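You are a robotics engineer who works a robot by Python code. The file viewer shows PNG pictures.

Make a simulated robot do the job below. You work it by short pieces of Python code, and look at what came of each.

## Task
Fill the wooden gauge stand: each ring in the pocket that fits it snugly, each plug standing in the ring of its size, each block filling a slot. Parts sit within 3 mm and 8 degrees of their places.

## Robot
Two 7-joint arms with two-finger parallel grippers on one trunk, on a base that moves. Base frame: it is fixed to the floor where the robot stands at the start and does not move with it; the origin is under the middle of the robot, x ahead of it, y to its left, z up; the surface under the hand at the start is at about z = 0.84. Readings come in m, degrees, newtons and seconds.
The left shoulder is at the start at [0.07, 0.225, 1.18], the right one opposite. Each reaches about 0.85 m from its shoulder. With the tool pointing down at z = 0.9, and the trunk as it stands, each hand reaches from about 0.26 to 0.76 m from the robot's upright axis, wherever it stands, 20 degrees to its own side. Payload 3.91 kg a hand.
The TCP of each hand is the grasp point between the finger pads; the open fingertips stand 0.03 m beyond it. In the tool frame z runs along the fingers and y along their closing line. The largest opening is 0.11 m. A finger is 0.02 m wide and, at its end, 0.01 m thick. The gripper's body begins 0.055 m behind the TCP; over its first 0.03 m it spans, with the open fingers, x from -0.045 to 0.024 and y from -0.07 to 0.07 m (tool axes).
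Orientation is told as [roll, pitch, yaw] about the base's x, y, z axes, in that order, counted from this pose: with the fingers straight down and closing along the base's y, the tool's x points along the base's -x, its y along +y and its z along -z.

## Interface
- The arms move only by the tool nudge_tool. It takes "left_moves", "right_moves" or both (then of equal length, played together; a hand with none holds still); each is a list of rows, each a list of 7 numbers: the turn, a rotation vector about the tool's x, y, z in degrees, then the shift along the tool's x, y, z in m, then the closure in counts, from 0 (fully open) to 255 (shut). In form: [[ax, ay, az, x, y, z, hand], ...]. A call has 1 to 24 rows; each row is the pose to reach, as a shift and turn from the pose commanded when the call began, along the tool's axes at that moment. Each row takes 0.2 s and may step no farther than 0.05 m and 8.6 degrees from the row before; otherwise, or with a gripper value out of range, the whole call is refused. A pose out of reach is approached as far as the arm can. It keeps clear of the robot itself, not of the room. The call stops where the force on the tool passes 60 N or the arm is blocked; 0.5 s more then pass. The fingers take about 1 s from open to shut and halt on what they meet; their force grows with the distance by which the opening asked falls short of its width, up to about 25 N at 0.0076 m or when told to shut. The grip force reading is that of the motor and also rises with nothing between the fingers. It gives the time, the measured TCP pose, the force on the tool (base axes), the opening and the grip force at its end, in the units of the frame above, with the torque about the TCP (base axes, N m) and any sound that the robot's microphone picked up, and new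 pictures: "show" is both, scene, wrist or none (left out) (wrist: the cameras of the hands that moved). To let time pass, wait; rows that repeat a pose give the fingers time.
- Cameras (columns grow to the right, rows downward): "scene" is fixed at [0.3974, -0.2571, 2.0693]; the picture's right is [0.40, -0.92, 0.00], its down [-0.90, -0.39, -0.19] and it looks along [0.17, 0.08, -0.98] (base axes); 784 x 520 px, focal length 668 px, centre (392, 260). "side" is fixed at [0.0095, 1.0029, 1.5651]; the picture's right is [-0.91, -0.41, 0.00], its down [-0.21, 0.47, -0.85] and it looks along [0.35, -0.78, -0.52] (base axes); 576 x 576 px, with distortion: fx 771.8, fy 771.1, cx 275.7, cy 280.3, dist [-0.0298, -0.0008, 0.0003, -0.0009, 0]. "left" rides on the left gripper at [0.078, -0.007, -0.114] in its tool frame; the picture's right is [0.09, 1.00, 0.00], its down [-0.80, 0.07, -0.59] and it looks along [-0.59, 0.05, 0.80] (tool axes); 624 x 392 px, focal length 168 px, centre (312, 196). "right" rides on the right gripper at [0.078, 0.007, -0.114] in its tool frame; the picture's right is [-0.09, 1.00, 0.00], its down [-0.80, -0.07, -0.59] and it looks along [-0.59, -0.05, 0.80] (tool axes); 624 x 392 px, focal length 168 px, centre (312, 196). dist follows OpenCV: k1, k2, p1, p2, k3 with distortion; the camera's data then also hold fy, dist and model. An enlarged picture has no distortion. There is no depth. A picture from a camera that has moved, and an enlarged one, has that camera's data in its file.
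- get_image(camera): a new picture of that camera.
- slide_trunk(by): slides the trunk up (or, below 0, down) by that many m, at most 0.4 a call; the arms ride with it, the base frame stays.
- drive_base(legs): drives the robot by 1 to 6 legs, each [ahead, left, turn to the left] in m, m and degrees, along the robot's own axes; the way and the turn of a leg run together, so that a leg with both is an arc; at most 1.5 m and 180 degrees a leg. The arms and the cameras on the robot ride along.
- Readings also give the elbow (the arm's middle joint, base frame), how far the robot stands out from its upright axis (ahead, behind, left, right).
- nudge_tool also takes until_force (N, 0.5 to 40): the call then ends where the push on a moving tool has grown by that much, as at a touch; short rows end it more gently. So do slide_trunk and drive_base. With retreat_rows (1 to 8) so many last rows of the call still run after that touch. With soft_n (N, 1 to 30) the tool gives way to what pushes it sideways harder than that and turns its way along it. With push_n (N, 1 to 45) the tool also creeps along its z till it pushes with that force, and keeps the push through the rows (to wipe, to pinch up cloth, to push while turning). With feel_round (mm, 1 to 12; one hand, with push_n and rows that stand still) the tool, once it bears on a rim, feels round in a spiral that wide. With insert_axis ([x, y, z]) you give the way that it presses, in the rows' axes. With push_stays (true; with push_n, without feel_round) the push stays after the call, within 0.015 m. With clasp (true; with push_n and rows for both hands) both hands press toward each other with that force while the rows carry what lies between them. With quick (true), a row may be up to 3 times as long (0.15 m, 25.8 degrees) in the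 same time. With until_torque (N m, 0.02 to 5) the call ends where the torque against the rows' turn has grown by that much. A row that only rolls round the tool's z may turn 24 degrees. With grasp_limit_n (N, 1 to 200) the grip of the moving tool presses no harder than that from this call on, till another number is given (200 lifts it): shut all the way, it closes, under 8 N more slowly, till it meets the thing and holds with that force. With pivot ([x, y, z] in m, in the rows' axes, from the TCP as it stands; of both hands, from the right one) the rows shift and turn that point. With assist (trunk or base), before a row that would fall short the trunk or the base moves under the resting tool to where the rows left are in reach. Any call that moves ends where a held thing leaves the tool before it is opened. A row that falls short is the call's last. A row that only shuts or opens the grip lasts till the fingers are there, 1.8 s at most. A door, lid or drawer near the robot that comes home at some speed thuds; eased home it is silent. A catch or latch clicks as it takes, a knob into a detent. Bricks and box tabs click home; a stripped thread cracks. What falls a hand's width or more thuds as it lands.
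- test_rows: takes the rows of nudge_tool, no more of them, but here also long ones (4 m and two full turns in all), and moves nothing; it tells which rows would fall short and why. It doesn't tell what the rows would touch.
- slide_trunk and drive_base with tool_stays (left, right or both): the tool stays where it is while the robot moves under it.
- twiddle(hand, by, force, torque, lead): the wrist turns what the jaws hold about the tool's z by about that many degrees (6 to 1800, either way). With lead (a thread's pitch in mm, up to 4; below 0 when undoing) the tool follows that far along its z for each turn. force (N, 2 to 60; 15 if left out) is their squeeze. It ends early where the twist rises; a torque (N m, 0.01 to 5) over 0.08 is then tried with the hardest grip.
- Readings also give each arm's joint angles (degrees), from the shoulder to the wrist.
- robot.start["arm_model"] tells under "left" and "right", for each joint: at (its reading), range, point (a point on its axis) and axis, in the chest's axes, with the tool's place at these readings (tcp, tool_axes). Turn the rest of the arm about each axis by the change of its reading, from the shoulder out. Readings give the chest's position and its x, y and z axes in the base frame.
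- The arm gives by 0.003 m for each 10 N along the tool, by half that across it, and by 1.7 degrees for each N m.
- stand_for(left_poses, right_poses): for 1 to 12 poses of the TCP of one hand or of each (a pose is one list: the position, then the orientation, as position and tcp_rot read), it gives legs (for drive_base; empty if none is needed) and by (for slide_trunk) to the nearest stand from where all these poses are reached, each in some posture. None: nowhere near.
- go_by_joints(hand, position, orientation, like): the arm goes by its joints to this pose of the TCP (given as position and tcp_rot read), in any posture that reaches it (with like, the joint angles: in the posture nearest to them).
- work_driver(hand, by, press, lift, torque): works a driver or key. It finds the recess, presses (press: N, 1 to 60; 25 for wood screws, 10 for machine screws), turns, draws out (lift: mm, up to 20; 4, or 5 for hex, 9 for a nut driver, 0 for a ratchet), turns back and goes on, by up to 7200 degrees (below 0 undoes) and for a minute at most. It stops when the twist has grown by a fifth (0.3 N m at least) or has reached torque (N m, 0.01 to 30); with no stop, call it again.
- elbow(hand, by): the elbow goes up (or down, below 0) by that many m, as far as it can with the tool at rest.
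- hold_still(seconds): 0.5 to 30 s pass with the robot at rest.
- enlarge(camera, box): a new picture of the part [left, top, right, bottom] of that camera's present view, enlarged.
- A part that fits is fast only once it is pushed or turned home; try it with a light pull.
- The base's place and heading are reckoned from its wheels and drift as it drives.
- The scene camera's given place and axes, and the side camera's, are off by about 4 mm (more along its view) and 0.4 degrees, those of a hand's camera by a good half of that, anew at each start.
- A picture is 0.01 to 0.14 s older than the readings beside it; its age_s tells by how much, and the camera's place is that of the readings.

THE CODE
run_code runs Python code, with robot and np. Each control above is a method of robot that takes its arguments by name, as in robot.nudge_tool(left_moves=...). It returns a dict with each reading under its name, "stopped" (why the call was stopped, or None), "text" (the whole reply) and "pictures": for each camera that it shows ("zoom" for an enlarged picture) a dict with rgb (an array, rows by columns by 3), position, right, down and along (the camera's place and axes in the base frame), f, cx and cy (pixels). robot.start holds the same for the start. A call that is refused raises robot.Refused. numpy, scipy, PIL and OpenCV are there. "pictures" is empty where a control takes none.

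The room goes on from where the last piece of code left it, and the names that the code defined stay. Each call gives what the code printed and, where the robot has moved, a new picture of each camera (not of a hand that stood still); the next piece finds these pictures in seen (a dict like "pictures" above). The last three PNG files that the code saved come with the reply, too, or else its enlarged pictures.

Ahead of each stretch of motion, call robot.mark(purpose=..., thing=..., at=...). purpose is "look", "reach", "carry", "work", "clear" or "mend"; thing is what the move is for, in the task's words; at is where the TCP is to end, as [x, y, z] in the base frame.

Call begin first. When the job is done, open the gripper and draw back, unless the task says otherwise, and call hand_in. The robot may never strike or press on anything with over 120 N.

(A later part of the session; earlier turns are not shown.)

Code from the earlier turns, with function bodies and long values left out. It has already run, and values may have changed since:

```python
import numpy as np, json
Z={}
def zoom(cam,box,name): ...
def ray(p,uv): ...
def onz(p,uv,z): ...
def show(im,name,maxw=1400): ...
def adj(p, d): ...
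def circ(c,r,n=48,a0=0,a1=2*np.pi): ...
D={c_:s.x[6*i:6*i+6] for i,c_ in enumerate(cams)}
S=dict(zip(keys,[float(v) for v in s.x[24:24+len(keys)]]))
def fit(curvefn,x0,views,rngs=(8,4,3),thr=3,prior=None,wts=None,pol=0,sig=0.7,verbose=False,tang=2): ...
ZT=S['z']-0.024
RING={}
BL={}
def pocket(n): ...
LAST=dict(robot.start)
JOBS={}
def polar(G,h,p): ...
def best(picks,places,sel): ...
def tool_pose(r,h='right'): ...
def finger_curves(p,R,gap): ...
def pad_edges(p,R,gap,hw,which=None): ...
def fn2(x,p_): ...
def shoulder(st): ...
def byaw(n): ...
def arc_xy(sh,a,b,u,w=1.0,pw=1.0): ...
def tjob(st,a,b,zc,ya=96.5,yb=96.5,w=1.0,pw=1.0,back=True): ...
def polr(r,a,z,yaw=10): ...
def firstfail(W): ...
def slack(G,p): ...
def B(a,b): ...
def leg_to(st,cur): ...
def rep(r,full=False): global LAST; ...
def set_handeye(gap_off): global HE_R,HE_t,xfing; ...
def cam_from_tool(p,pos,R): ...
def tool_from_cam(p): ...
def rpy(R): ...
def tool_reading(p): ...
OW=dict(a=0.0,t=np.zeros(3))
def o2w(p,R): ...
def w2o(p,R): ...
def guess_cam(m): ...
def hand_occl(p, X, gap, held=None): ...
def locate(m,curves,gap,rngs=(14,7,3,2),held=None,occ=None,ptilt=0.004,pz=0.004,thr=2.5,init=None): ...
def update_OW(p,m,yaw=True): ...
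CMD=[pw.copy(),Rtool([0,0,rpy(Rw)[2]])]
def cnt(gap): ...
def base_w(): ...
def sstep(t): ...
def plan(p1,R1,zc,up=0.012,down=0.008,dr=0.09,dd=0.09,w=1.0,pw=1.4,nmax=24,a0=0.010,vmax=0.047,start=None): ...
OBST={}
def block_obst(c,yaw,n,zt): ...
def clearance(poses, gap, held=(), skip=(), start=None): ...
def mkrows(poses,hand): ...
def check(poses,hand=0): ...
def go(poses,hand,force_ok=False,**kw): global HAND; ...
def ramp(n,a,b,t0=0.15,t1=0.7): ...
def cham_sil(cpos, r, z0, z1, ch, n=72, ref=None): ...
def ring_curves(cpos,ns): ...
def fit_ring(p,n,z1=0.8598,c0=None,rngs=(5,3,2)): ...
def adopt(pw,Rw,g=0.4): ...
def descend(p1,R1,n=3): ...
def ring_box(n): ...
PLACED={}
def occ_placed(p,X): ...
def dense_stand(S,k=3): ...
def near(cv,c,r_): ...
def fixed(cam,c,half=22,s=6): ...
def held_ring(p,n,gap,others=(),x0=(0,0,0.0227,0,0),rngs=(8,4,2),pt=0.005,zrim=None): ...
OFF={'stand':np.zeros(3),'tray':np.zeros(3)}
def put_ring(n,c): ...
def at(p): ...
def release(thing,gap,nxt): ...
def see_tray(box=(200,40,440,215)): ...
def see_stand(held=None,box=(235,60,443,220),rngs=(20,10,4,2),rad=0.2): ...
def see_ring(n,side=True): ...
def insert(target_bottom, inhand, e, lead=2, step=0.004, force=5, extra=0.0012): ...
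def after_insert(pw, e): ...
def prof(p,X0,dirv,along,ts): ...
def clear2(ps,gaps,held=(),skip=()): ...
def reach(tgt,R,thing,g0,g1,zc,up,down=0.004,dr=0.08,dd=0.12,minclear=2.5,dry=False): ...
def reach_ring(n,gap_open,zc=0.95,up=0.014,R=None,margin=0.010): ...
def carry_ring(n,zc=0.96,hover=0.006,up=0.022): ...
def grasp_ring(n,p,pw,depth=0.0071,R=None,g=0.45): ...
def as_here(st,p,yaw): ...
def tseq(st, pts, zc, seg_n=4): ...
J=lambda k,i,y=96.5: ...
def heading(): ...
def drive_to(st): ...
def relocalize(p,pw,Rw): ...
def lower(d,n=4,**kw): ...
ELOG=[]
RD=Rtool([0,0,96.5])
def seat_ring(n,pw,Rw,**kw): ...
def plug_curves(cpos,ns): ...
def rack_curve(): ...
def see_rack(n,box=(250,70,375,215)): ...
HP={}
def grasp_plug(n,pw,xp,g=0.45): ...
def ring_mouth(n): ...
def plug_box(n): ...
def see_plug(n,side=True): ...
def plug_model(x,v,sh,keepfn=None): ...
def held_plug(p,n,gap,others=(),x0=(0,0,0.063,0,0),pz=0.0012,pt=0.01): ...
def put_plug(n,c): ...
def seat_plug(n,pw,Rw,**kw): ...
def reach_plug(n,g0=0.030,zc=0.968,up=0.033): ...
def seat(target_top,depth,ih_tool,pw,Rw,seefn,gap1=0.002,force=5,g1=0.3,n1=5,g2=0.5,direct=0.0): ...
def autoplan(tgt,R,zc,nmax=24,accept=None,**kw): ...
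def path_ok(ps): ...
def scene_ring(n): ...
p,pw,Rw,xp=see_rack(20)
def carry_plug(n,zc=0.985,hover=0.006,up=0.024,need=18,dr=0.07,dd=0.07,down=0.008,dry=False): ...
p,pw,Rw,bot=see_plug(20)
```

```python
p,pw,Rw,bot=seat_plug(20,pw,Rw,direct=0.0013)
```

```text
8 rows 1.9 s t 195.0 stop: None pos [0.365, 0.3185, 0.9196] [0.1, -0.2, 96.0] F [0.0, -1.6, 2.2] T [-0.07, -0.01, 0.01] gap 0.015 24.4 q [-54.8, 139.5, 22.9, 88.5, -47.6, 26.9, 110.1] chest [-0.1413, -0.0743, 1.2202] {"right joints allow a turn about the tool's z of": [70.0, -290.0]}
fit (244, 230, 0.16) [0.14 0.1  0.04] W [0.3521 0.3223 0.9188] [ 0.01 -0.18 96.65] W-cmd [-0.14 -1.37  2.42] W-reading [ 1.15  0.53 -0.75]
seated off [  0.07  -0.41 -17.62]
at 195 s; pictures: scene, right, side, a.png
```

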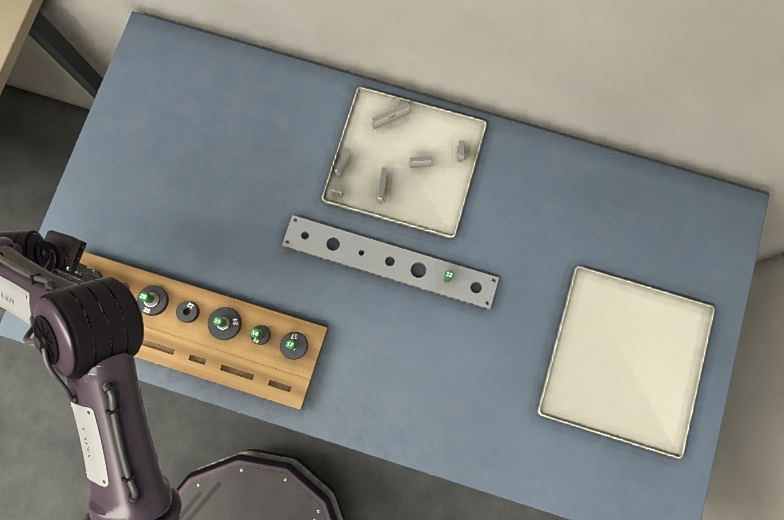

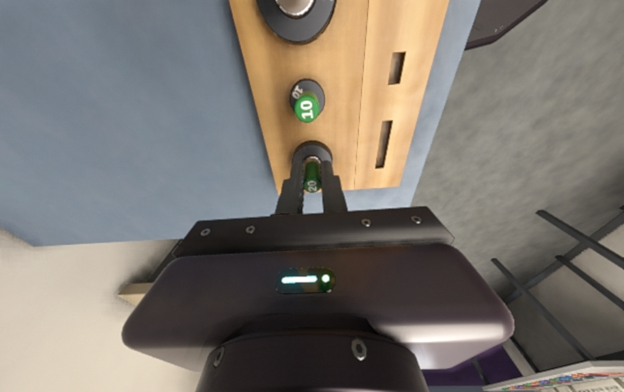

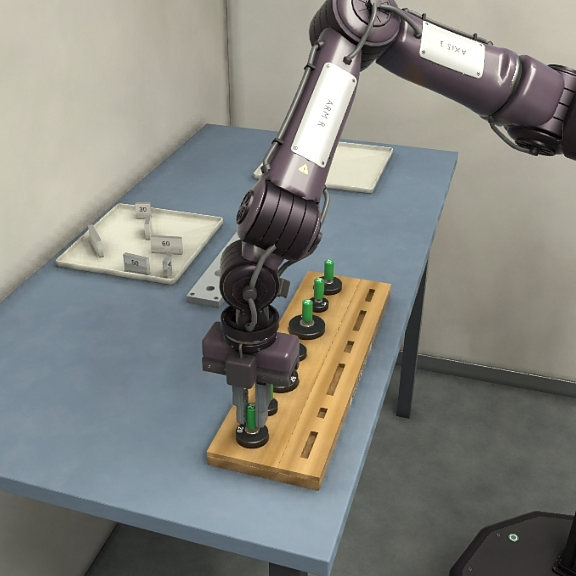

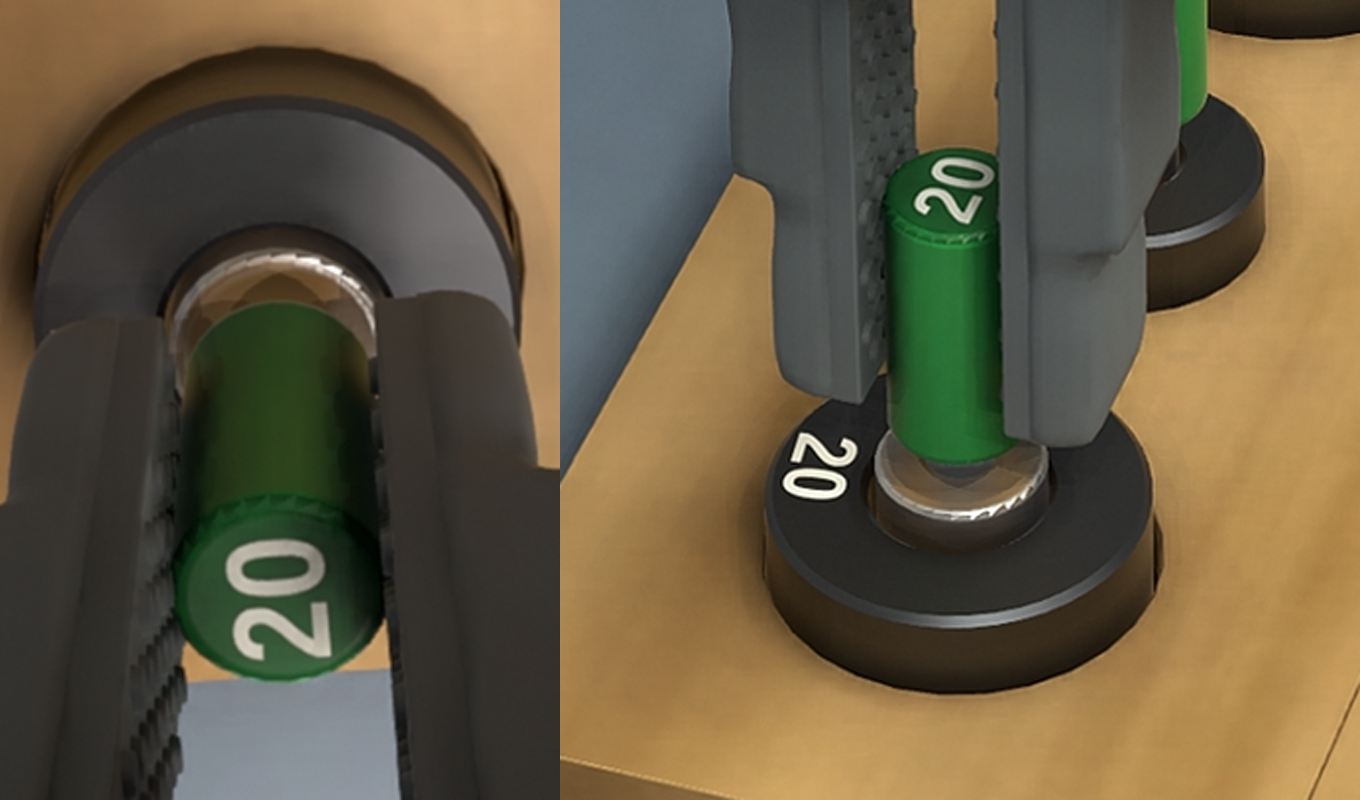

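```python
OFF['tray']=np.array([0.0012,-0.0015,-0.0007])
r=reach_plug(12,g0=0.031,zc=0.97,up=0.036)
p,pw,Rw,xp=see_rack(12)
grasp_plug(12,pw,xp); HP[12][:3]+=[0.0007,0.0001,-0.0008]
OFF['stand']=np.array([0.0004,-0.0004,0.0006])
r=carry_plug(12,zc=0.99,up=0.026,dr=0.09,dd=0.05,down=0.015,need=20)
p,pw,Rw,bot=see_plug(12)
```

```text
w 0.0 1 rows 20 a 0.01 L 0.702
[('p20', 6.1), ('p12', 10.7), ('r20', 14.4), ('p10', 23.1)]
21 rows 5.0 s t 200.0 stop: None pos [0.6226, -0.274, 0.9396] [0.1, -0.3, 95.7] F [0.8, 0.0, -0.9] T [-0.02, 0.0, 0.0] gap 0.032 0.1 q [25.4, 118.4, -96.7, 65.4, -29.4, 48.0, 41.6] chest [-0.1391, -0.0789, 1.2205] {"right joints allow a turn about the tool's z of": [170.0, -290.0]}
fit (118, 115, 0.06) W [ 0.6182 -0.2665  0.9368] [ 0.17 -0.27 96.56] W-cmd [ 1.07 -0.5  -1.93] W-reading [ 2.16 -0.23 -0.38]
plug [ 0.6183 -0.2674  0.8978] [-0.03  0.11] [(80, 76, 0.17)]
[('p12', 6.3), ('b60', 161.1), ('b40', 185.8)]
5 rows 2.1 s t 202.1 stop: None pos [0.6218, -0.2739, 0.9055] [0.2, -0.2, 95.7] F [0.2, 0.5, 0.3] T [0.0, -0.02, 0.04] gap 0.0145 25.3 q [28.6, 114.4, -100.7, 63.5, -27.2, 45.9, 42.7] chest [-0.139, -0.0789, 1.2205] {"right joints allow a turn about the tool's z of": [170.0, -290.0]}
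in hand [ 1.55  0.02 64.61] [(50, 47, 0.23)]
w 0.3 1 rows 19 a 0.0075 L 0.563
[('p24', 25.7), ('r28', 32.1), ('r24', 33.7)]
19 rows 4.3 s t 206.4 stop: None pos [0.3826, 0.1336, 0.9432] [0.2, -0.2, 95.7] F [-0.2, 0.4, -0.4] T [0.02, -0.02, 0.0] gap 0.0145 25.2 q [-6.5, 117.0, -15.7, 117.5, -57.4, 13.9, 96.9] chest [-0.141, -0.0753, 1.2223] {"right joints allow a turn about the tool's z of": [80.0, -280.0]}
fit (272, 225, 0.17) [0.21 0.12 0.05] W [0.3717 0.1386 0.9414] [-0.01 -0.2  96.56] W-cmd [-0.2  -0.06  0.38] W-reading [ 0.8  -1.47 -0.1 ]
in hand [ 1.31 -0.13 65.16] [-0.18  0.15] [(74, 72, 0.26), (75, 75, 0.19)] axis [ 0.18 -0.03] off [-0.46  1.53  4.42]
at 206 s; pictures: scene, right, side, a.png
```

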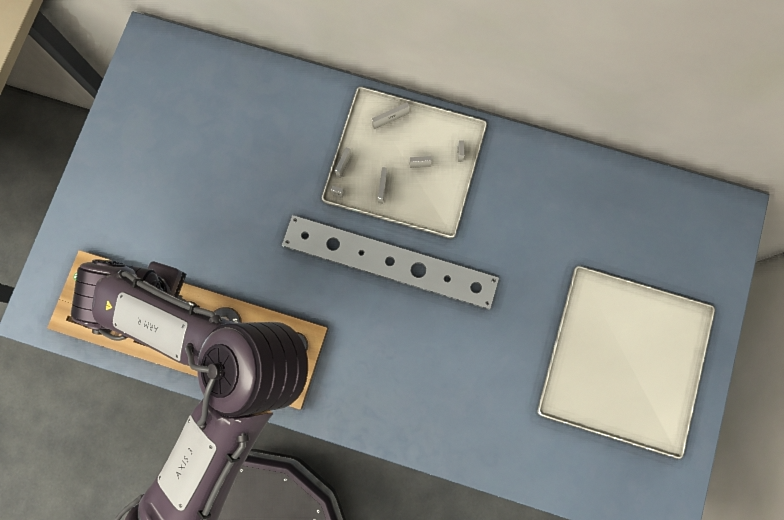

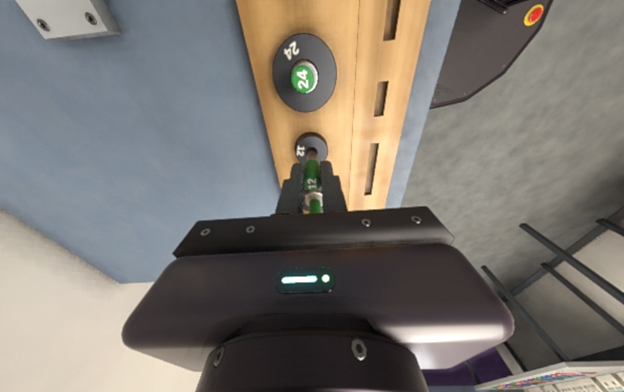

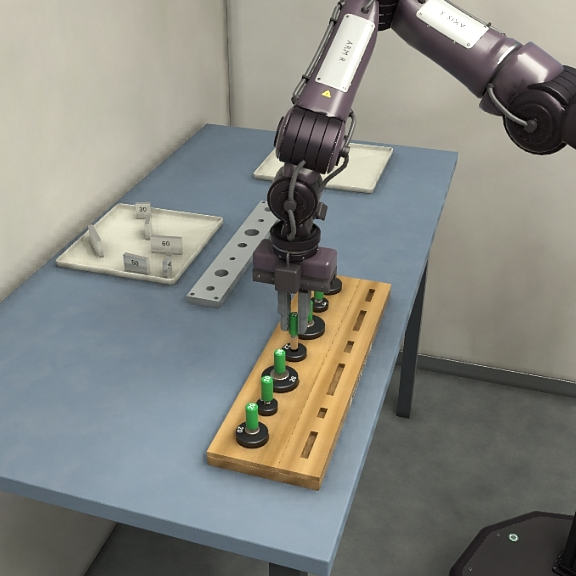

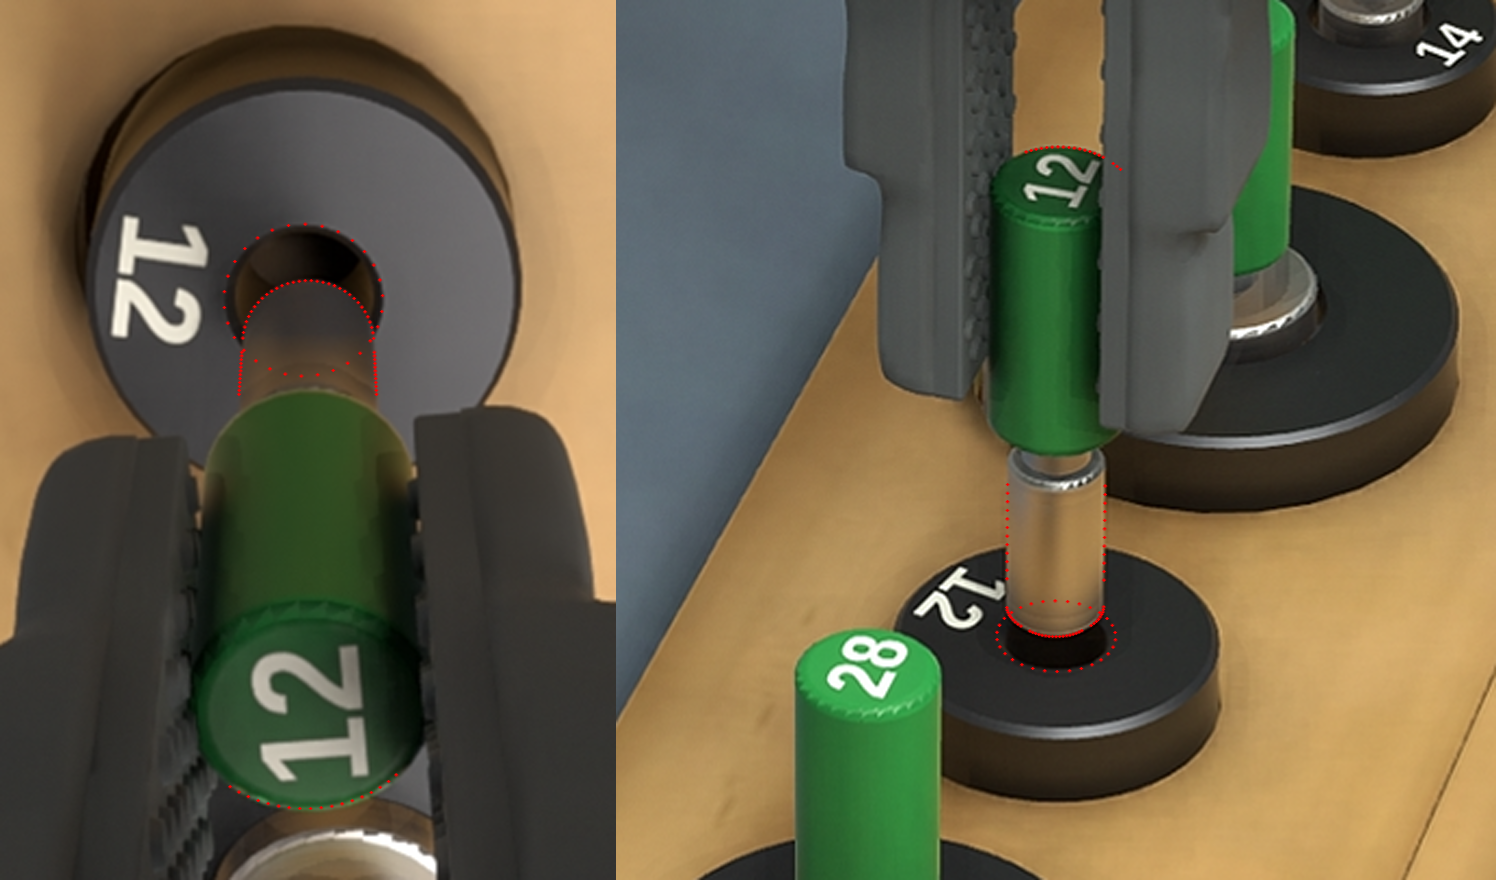

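```python
p,pw,Rw,bot=seat_plug(12,pw,Rw,n1=4,g1=0.5)
```

```text
4 rows 0.8 s t 207.2 stop: None pos [0.3838, 0.1328, 0.9402] [0.2, -0.2, 95.7] F [-0.3, -0.1, 0.0] T [0.01, 0.02, 0.03] gap 0.0145 25.0 q [-6.5, 116.8, -16.2, 117.4, -57.1, 13.5, 96.7] chest [-0.1409, -0.0753, 1.2223] {"right joints allow a turn about the tool's z of": [80.0, -280.0]}
fit (270, 220, 0.16) [0.2  0.12 0.05] W [0.3719 0.1373 0.9386] [ 0.02 -0.21 96.58] W-cmd [-0.15  0.06 -0.03] W-reading [ 0.59 -0.03  0.52]
at rim off [-0.29  0.3   1.59]
7 rows 1.7 s t 208.9 stop: None pos [0.3827, 0.1323, 0.92] [0.2, 0.0, 95.6] F [-0.2, -0.2, 2.0] T [-0.06, -0.04, 0.0] gap 0.0145 25.1 q [-10.1, 114.7, -15.1, 116.4, -56.1, 11.0, 96.2] chest [-0.1414, -0.0757, 1.2224] {"right joints allow a turn about the tool's z of": [80.0, -280.0]}
fit (250, 200, 0.17) [0.16 0.11 0.04] W [0.3715 0.136  0.9193] [ 0.   -0.12 96.56] W-cmd [-0.68 -1.06  1.55] W-reading [ 1.62 -0.76 -0.22]
seated off [ -0.62  -1.08 -17.61]
at 209 s; pictures: scene, right, side, a.png
```

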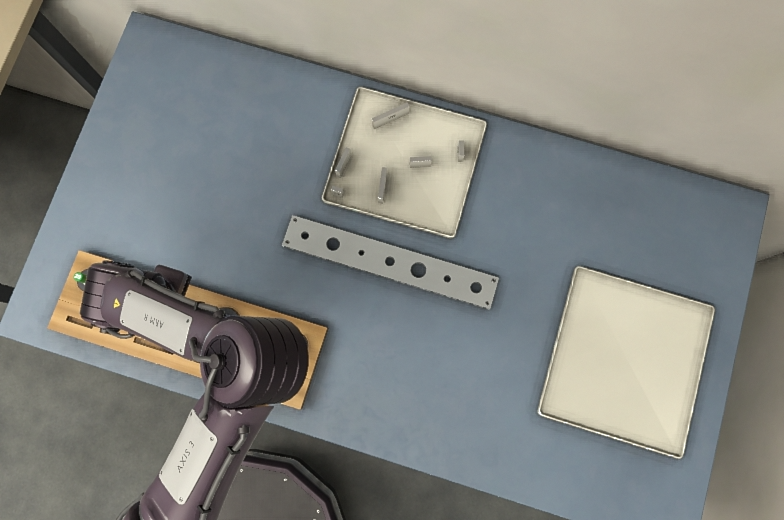

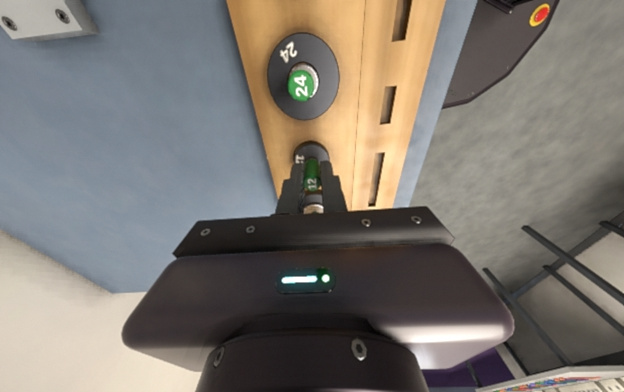

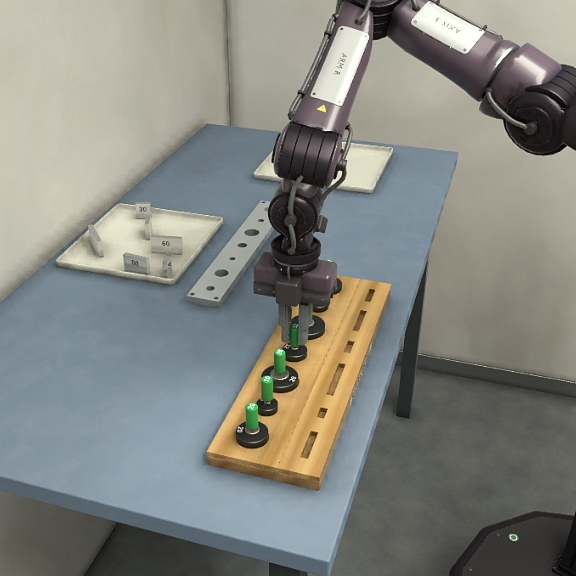

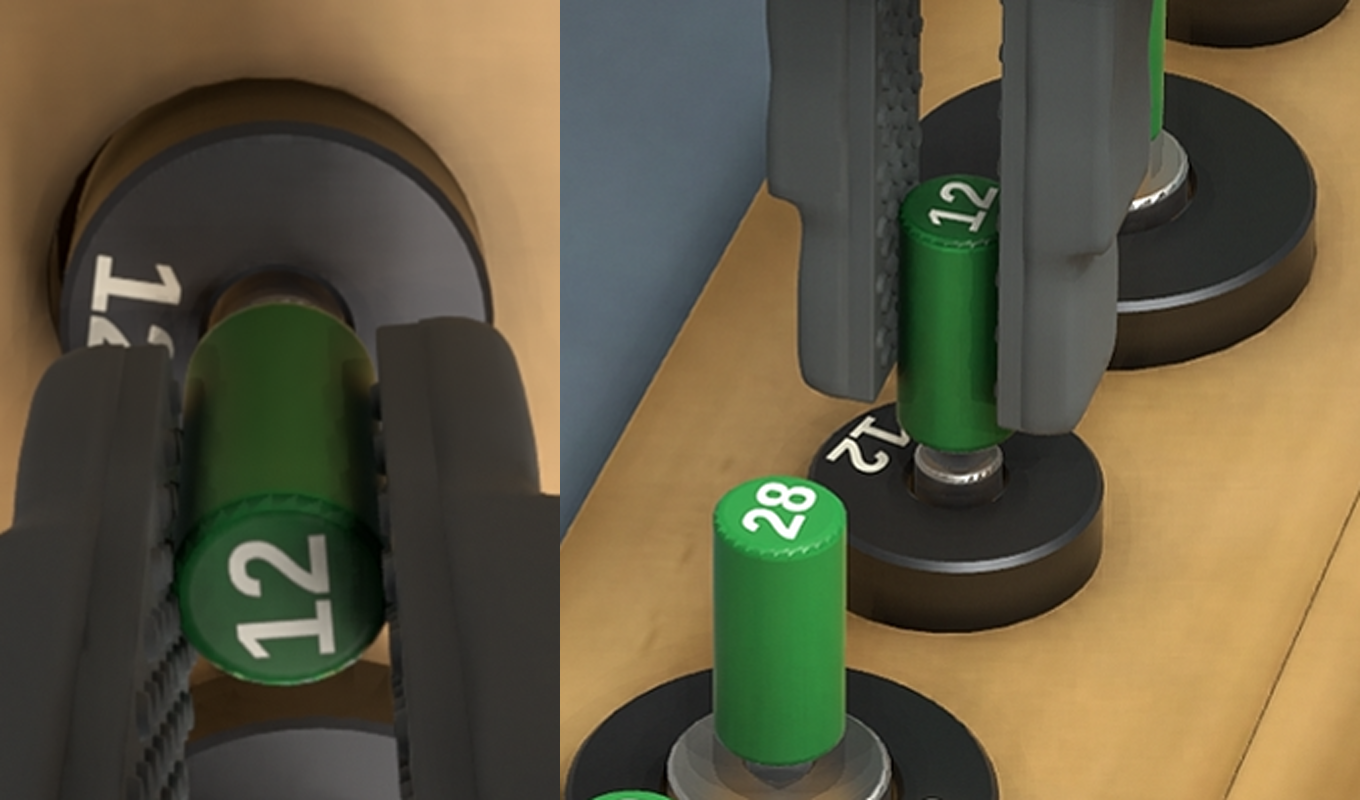

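```python
a=zoom('side',[190,0,290,140],'a'); b=zoom('scene',[700,170,784,300],'b'); c=zoom('scene',[130,245,260,335],'c')
print(pw)
```

```text
a (576, 576, 3) {'position': array([0.0095, 1.0029, 1.5651]), 'right': array([-0.9122, -0.4097,  0.    ]), 'down': array([-0.2131,  0.4745, -0.8541]), 'along': array([ 0.3499, -0.7791, -0.5201]), 'f': 3148.6, 'cx': 433.8, 'cy': 1149.5, 'age_s': 0.126}
b (520, 784, 3) {'position': array([ 0.3974, -0.2571,  2.0693]), 'right': array([ 0.4012, -0.916 ,  0.    ]), 'down': array([-0.8995, -0.394 , -0.1887]), 'along': array([ 0.1729,  0.0757, -0.982 ]), 'f': 2671.9, 'cx': -784.0, 'cy': 360.0, 'age_s': 0.1}
c (520, 784, 3) {'position': array([ 0.3974, -0.2571,  2.0693]), 'right': array([ 0.4012, -0.916 ,  0.    ]), 'down': array([-0.8995, -0.394 , -0.1887]), 'along': array([ 0.1729,  0.0757, -0.982 ]), 'f': 3859.5, 'cx': 1530.2, 'cy': 86.7, 'age_s': 0.1}
[0.3715 0.136  0.9193]
at 209 s; pictures: a.png, b.png, c.png
```

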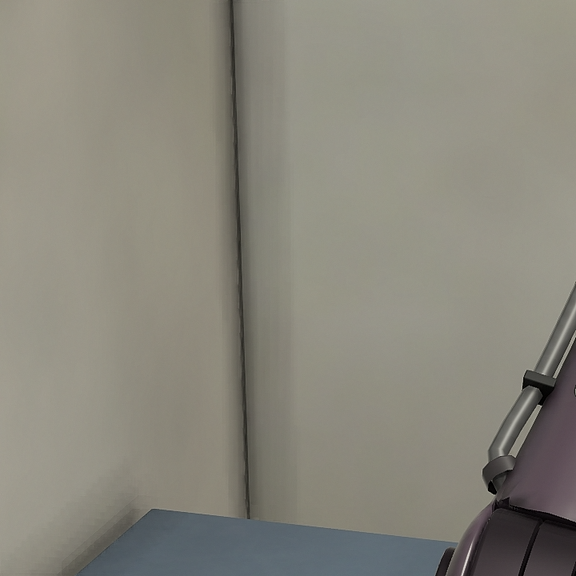

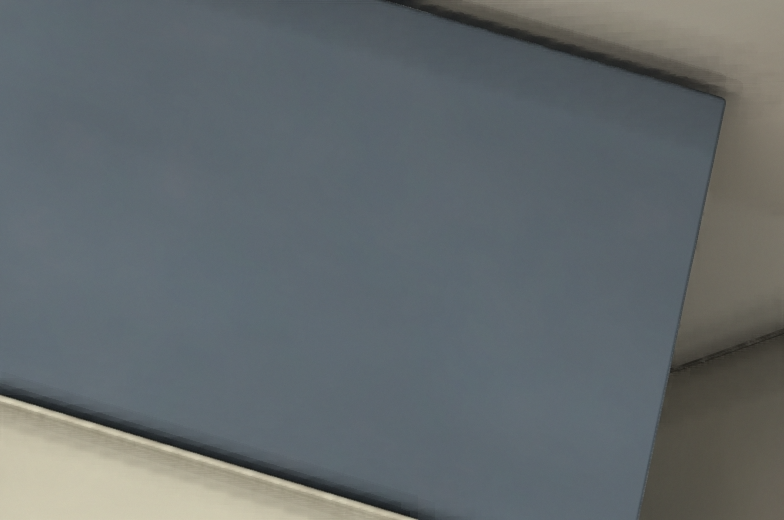

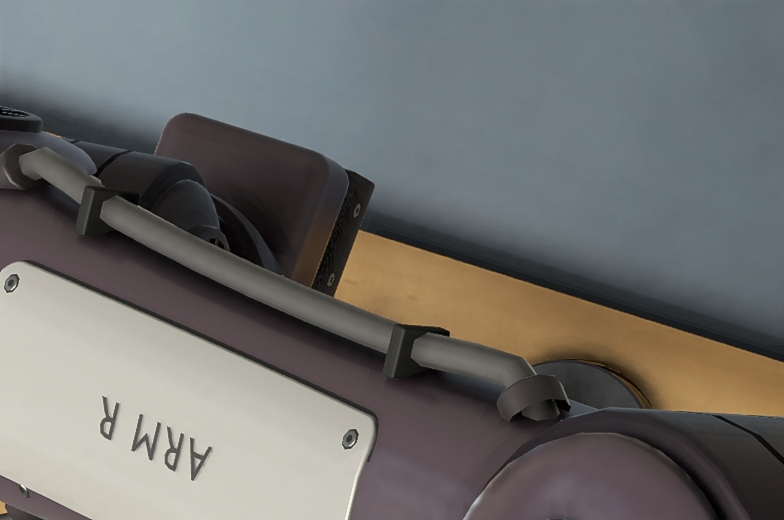

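```python
A_=adj(Z['a'],D['side']); B_=adj(Z['b'],D['scene'])
for ua,ub in[((248,515),(672,371)),((233,5),(782,331))]:
    o1,d1=ray(A_,ua); o2,d2=ray(B_,ub); t=np.linalg.solve(np.c_[d1[:2],-d2[:2]],(o2-o1)[:2]); corner=(o1+d1*t[0])[:2]; print('corner',corner)
nrm=np.array([np.cos(S['yaw']),np.sin(S['yaw'])]); WALL=corner@nrm
print('wall',WALL,'table back edge',onz(B_,(724,99),ZT)[:2]@nrm,onz(adj(robot.start['pictures']['scene'],D['scene']),(133,13),ZT)[:2]@nrm)
st=adj(robot.start['pictures']['scene'],D['scene'])
for uv in[(519,414),(514,431),(500,408)]:
    for z in(1.05,1.08): print((onz(st,uv,z)-[0.4208,-0.3408,0.9393])@RD)
for n in BL: print(n,'to wall',round(WALL-BL[n]['c']@nrm,3))
PY={50:0.5,20:96.8,75:139.1,30:24.9,60:16.8,40:117.0}
Jb=lambda n,i,y=None:(JOBS['b%d'%n][i],(PY[n] if y is None else y) if i==0 else 96.5,'b%d'%n+'ab'[i])
for st in[(0.06,-0.23,97.5),(0.07,-0.22,97.5),(0.07,-0.24,100),(0.06,-0.2,95),(0.08,-0.23,100)]:
    G1=np.array([[*st,0.04]]); print(st,{'b%d'%n+'ab'[i]:np.round([polar(G1,'right',JOBS['b%d'%n][i])[j][0]*(100,1)[j] for j in(0,1)]).astype(int).tolist() for n,i in[(50,0),(50,1),(20,0),(20,1),(75,0),(75,1),(30,0)]})
    print('    ',tseq(st,[Jb(50,0),Jb(50,1),Jb(20,0),Jb(20,1)],0.985,4),tseq(st,[Jb(75,0),Jb(75,1),Jb(30,0)],0.985,5))
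for st in[(0.07,-0.49,102.5),(0.07,-0.47,100),(0.06,-0.46,100),(0.08,-0.46,100)]:
    G1=np.array([[*st,0.04]]); print(st,{'b%d'%n+'ab'[i]:np.round([polar(G1,'right',JOBS['b%d'%n][i])[j][0]*(100,1)[j] for j in(0,1)]).astype(int).tolist() for n,i in[(30,0),(30,1),(60,0),(60,1),(40,0),(40,1)]})
    print('    ',tseq(st,[Jb(30,1),Jb(60,0),Jb(60,1)],0.985,5),tseq(st,[Jb(60,1),Jb(40,0),Jb(40,1)],0.985,5))
```

```text
corner [ 1.05   -0.9661]
corner [ 1.0448 -0.9593]
wall 0.9298416868750312 table back edge 0.9225575479904221 0.9190439317318708
[ 0.1016 -0.0061 -0.1107]
[ 0.096  -0.0055 -0.1407]
[ 0.1009  0.0196 -0.1107]
[ 0.0954  0.0194 -0.1407]
[ 0.0725 -0.0061 -0.1107]
[ 0.0679 -0.0055 -0.1407]
60 to wall 0.213
50 to wall 0.192
20 to wall 0.25
75 to wall 0.076
40 to wall 0.148
30 to wall 0.105
(0.06, -0.23, 97.5) {'b50a': [49, 82], 'b50b': [44, 8], 'b20a': [43, 82], 'b20b': [37, 9], 'b75a': [60, 89], 'b75b': [30, 11], 'b30a': [58, 104]}
     ok ok
(0.07, -0.22, 97.5) {'b50a': [47, 83], 'b50b': [43, 7], 'b20a': [42, 83], 'b20b': [36, 8], 'b75a': [59, 90], 'b75b': [29, 10], 'b30a': [57, 105]}
     ok ok
(0.07, -0.24, 100) {'b50a': [48, 84], 'b50b': [44, 10], 'b20a': [42, 84], 'b20b': [38, 11], 'b75a': [59, 91], 'b75b': [30, 13], 'b30a': [58, 106]}
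     ok ok
(0.06, -0.2, 95) {'b50a': [48, 82], 'b50b': [42, 5], 'b20a': [42, 82], 'b20b': [35, 6], 'b75a': [59, 89], 'b75b': [28, 8], 'b30a': [58, 103]}
     ok ok
(0.08, -0.23, 100) {'b50a': [47, 85], 'b50b': [43, 8], 'b20a': [41, 85], 'b20b': [37, 9], 'b75a': [58, 92], 'b75b': [29, 11], 'b30a': [57, 107]}
     ok ok
(0.07, -0.49, 102.5) {'b30a': [60, 85], 'b30b': [46, 16], 'b60a': [54, 70], 'b60b': [38, 18], 'b40a': [58, 78], 'b40b': [31, 21]}
     ok ok
(0.07, -0.47, 100) {'b30a': [60, 84], 'b30b': [45, 13], 'b60a': [53, 69], 'b60b': [37, 15], 'b40a': [57, 76], 'b40b': [30, 18]}
     ok ok
(0.06, -0.46, 100) {'b30a': [60, 85], 'b30b': [44, 14], 'b60a': [53, 70], 'b60b': [36, 17], 'b40a': [58, 78], 'b40b': [29, 20]}
     ok ok
(0.08, -0.46, 100) {'b30a': [58, 84], 'b30b': [44, 12], 'b60a': [52, 69], 'b60b': [36, 14], 'b40a': [56, 77], 'b40b': [28, 16]}
     ok ok
at 209 s; pictures: scene, side
```

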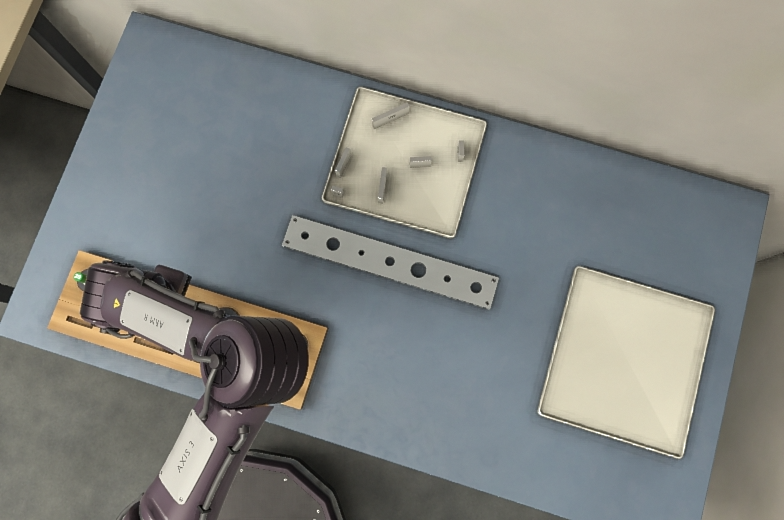

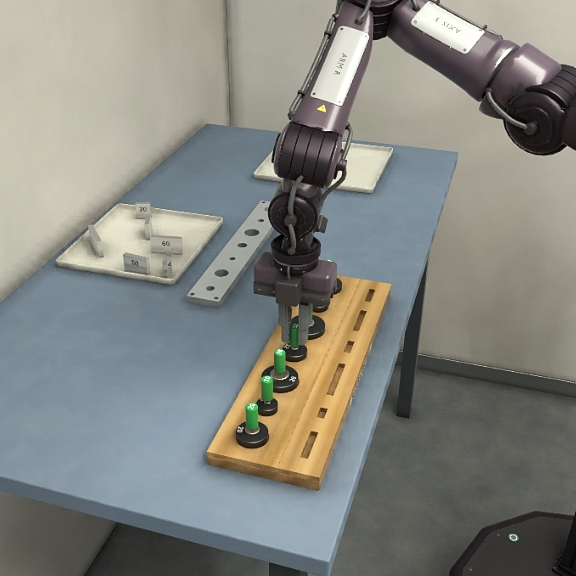

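```python
import inspect, time
names=[k for k,v in globals().items() if callable(v) and getattr(v,'__module__',None) in ('__main__',None,'builtins') and not k.startswith('_')]
print('CMD',CMD[0],rpy(CMD[1]));print('OW',OW);print('OFF',OFF);print('S',S);print('BL',BL);print('PY',PY);print('OBST',{k:v for k,v in OBST.items()});print('PLACED',PLACED);print(LAST['text']);print(base_w())
for k in ['T','TR','TRAY']:
    if k in globals(): print(k,globals()[k] if not isinstance(globals()[k],np.ndarray) else globals()[k].shape)
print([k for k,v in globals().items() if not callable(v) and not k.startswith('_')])
```

```text
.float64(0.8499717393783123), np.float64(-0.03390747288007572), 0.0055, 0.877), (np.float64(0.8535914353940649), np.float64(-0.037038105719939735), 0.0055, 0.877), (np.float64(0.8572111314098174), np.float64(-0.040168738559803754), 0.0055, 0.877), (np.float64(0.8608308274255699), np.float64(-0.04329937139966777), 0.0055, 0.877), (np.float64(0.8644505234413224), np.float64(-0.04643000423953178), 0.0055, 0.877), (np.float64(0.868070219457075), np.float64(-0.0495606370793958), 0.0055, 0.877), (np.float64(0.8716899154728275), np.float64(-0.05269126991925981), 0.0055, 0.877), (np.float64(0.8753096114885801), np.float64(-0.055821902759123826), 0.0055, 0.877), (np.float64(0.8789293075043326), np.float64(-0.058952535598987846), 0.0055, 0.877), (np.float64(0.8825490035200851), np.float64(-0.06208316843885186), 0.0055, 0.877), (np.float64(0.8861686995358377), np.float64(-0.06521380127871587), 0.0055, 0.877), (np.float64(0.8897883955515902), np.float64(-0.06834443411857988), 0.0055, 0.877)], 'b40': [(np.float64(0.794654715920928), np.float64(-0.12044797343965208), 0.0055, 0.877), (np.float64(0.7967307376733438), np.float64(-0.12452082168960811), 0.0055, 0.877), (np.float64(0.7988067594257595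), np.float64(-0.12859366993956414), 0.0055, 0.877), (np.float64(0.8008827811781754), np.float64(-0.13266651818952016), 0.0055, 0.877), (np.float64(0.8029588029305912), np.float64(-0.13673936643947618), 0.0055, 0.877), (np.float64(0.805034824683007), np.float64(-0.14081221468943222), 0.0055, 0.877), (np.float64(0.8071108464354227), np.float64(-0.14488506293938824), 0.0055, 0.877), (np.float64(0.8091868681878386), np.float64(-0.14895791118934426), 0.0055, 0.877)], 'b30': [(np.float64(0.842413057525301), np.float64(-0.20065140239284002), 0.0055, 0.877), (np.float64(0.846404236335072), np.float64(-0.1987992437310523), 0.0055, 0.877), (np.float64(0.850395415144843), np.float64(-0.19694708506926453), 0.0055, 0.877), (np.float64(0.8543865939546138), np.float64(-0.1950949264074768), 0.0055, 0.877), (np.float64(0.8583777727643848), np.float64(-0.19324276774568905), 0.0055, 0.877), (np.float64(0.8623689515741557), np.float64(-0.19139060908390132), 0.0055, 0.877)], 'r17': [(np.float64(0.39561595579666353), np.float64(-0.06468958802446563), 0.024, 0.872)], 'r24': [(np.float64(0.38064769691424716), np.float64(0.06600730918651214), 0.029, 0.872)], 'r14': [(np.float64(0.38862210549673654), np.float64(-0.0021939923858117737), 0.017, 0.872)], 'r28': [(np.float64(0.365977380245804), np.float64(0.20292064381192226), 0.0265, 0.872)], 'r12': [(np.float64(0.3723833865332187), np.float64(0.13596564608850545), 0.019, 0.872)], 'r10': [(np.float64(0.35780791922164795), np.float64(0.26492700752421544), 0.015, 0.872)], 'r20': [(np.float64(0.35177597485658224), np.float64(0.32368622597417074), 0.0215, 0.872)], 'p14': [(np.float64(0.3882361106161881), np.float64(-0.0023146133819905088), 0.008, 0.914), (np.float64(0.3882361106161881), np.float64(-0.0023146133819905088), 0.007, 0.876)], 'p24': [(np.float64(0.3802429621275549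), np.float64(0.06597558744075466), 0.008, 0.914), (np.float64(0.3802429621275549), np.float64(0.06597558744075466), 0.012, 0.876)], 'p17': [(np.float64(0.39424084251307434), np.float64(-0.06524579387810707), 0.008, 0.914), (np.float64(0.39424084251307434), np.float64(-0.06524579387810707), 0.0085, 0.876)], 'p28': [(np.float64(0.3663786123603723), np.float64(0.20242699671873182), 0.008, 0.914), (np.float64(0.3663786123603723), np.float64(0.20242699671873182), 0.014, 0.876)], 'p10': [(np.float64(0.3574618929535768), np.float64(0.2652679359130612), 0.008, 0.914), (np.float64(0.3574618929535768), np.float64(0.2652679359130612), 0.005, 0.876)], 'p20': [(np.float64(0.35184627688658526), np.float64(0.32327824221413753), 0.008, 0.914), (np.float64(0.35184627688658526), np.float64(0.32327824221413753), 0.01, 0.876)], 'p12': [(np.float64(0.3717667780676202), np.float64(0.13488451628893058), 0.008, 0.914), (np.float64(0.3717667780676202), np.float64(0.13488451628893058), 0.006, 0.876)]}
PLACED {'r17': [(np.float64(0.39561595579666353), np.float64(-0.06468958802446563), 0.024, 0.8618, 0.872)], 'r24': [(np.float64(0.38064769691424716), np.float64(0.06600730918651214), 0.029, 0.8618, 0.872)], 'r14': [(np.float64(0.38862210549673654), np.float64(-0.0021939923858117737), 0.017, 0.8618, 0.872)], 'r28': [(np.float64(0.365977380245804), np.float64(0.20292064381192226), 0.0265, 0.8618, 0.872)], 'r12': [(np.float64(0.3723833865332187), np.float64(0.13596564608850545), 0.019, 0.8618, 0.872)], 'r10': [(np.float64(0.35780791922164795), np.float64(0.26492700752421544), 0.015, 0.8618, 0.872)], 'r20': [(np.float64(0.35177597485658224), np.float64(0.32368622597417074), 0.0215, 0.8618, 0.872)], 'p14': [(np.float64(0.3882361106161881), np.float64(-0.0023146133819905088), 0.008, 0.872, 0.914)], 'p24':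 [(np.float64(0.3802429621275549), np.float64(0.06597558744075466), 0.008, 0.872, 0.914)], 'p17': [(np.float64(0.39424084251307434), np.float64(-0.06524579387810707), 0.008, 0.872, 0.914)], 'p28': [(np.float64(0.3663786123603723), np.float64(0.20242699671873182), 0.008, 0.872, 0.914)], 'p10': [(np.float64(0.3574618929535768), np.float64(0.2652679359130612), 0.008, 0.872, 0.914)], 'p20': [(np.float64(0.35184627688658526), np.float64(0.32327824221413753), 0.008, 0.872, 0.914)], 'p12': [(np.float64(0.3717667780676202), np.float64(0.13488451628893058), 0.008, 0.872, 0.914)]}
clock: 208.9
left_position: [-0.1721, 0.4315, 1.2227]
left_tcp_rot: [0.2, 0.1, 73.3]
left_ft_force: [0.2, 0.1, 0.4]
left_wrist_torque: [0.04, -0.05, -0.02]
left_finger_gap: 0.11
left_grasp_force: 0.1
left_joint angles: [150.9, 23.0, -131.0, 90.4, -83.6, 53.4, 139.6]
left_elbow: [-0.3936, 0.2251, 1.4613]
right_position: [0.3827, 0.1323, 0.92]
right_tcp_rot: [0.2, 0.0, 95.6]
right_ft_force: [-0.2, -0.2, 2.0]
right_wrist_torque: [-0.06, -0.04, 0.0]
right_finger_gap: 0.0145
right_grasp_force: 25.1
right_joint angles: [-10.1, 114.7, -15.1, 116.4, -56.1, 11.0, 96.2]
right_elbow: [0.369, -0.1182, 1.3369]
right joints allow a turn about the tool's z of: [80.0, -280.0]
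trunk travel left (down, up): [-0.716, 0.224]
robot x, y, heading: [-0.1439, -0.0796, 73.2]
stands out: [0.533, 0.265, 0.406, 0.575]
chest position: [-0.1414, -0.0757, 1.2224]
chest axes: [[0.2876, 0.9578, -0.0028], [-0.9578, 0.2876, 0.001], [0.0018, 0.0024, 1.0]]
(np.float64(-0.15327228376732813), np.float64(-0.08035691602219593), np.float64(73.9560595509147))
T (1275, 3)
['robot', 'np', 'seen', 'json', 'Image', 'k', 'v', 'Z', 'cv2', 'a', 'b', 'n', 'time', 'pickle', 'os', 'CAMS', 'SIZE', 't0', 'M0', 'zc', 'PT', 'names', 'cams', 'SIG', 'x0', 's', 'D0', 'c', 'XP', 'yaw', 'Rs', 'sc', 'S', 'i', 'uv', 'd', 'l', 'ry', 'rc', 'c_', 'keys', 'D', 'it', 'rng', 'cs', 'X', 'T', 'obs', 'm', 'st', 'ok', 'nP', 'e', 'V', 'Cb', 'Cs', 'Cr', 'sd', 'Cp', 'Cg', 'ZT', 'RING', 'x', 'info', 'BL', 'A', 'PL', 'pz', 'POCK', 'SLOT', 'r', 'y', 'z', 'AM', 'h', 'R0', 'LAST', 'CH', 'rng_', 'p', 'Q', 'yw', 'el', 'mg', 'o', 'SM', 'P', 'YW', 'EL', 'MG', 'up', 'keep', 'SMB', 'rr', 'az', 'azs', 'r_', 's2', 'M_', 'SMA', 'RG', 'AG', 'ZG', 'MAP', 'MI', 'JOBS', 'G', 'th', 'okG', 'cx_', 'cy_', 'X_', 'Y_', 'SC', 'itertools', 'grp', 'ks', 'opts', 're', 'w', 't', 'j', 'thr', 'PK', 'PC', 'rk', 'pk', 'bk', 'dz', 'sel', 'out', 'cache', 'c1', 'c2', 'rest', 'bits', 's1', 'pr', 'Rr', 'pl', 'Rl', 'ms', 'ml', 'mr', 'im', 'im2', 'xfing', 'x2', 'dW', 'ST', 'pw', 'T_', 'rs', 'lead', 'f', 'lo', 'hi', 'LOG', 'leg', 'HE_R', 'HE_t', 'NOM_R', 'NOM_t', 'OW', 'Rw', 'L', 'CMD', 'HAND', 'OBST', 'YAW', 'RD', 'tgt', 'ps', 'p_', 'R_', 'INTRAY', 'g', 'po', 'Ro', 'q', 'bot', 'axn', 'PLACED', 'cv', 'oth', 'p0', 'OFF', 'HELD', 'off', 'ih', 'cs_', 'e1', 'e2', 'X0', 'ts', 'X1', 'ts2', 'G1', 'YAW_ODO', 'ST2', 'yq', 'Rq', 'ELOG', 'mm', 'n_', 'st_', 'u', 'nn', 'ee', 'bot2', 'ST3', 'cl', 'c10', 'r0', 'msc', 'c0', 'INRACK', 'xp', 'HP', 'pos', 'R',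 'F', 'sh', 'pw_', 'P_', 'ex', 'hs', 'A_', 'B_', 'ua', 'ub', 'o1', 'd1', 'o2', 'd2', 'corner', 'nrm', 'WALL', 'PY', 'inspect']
at 209 s; pictures: none, as the robot has not moved
```

```python
print('CMD',CMD[0],rpy(CMD[1]));print('OW',OW);print('OFF',OFF);print('S',{k:round(float(v),4) for k,v in S.items()});print('BL',BL);print('PY',PY);print(list(OBST));print('HE',HE_t,HE_R)
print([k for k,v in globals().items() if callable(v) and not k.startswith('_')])
print(ELOG and np.round(np.array([[e[1],e[3]] for e in ELOG]).reshape(-1,6)*1000,1))
sc_=robot.get_image(camera='scene')['pictures']['scene']; show(sc_['rgb'],'a')
sd_=robot.get_image(camera='side')['pictures']['side']; show(sd_['rgb'],'b')
```

```text
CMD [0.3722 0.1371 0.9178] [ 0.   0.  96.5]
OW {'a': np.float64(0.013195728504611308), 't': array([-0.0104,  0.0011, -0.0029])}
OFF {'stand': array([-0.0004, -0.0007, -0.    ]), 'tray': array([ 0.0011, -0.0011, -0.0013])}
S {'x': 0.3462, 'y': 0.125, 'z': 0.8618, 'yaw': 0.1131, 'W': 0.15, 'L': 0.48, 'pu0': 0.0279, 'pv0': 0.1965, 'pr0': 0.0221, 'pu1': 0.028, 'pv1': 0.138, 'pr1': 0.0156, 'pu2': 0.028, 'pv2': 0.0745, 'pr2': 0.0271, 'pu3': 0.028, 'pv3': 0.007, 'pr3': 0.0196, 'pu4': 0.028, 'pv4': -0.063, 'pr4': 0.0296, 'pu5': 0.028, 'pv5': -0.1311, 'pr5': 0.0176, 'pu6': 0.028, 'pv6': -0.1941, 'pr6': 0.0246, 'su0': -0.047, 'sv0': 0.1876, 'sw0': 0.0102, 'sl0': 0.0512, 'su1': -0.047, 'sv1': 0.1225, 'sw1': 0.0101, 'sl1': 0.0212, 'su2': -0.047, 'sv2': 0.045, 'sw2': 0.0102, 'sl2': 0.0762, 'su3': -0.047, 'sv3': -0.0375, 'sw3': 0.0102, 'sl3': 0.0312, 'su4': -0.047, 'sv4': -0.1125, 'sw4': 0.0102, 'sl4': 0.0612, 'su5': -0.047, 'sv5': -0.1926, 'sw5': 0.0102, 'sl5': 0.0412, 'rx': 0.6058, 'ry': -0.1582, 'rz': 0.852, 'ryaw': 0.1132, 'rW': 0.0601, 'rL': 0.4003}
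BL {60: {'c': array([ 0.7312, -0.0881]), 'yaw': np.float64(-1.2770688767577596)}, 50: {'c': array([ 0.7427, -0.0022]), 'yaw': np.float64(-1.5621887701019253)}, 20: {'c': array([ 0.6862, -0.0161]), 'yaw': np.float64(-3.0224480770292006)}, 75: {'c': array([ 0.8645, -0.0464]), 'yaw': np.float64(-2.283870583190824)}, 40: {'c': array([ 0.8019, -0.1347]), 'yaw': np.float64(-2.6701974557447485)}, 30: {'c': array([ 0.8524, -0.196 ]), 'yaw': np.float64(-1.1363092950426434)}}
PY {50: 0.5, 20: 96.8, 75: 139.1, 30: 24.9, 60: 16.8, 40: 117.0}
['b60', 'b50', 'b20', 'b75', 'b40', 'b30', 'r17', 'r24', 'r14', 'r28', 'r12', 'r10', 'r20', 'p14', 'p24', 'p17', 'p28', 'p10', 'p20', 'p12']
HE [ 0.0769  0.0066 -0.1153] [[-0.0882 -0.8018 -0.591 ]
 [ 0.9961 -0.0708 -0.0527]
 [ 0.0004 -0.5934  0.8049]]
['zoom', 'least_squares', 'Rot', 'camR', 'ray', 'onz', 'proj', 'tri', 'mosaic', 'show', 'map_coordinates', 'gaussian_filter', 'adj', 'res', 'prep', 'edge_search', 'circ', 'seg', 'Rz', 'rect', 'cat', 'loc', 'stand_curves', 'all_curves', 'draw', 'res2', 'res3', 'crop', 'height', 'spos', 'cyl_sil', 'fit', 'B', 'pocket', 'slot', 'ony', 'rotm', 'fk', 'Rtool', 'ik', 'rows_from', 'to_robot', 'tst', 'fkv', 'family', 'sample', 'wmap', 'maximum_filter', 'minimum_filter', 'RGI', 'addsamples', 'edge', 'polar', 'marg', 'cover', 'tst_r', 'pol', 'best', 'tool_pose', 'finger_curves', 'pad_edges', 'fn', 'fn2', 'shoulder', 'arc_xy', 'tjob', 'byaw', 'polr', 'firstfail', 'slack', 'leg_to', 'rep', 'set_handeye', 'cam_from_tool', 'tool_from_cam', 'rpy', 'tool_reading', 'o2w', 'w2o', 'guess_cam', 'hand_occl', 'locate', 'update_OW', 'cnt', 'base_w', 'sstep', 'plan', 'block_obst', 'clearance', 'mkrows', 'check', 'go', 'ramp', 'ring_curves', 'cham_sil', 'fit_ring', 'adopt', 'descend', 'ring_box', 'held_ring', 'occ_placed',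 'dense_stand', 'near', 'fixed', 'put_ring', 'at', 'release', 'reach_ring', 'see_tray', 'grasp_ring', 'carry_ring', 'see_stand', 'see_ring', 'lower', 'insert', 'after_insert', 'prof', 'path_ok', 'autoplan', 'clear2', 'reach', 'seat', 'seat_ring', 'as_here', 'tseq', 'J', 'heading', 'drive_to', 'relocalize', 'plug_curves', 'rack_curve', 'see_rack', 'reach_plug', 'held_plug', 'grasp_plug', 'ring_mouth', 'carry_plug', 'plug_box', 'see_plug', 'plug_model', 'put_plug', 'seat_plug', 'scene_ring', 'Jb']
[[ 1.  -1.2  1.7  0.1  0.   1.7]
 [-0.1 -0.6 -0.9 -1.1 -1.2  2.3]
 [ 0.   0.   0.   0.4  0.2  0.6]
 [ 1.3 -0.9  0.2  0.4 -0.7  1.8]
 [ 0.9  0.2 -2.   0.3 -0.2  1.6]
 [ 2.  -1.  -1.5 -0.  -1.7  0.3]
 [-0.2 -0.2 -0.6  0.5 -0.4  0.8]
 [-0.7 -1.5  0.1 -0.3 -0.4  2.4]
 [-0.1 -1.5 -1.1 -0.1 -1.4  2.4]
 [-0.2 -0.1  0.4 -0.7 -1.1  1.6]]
at 209 s; pictures: a.png, b.png
```

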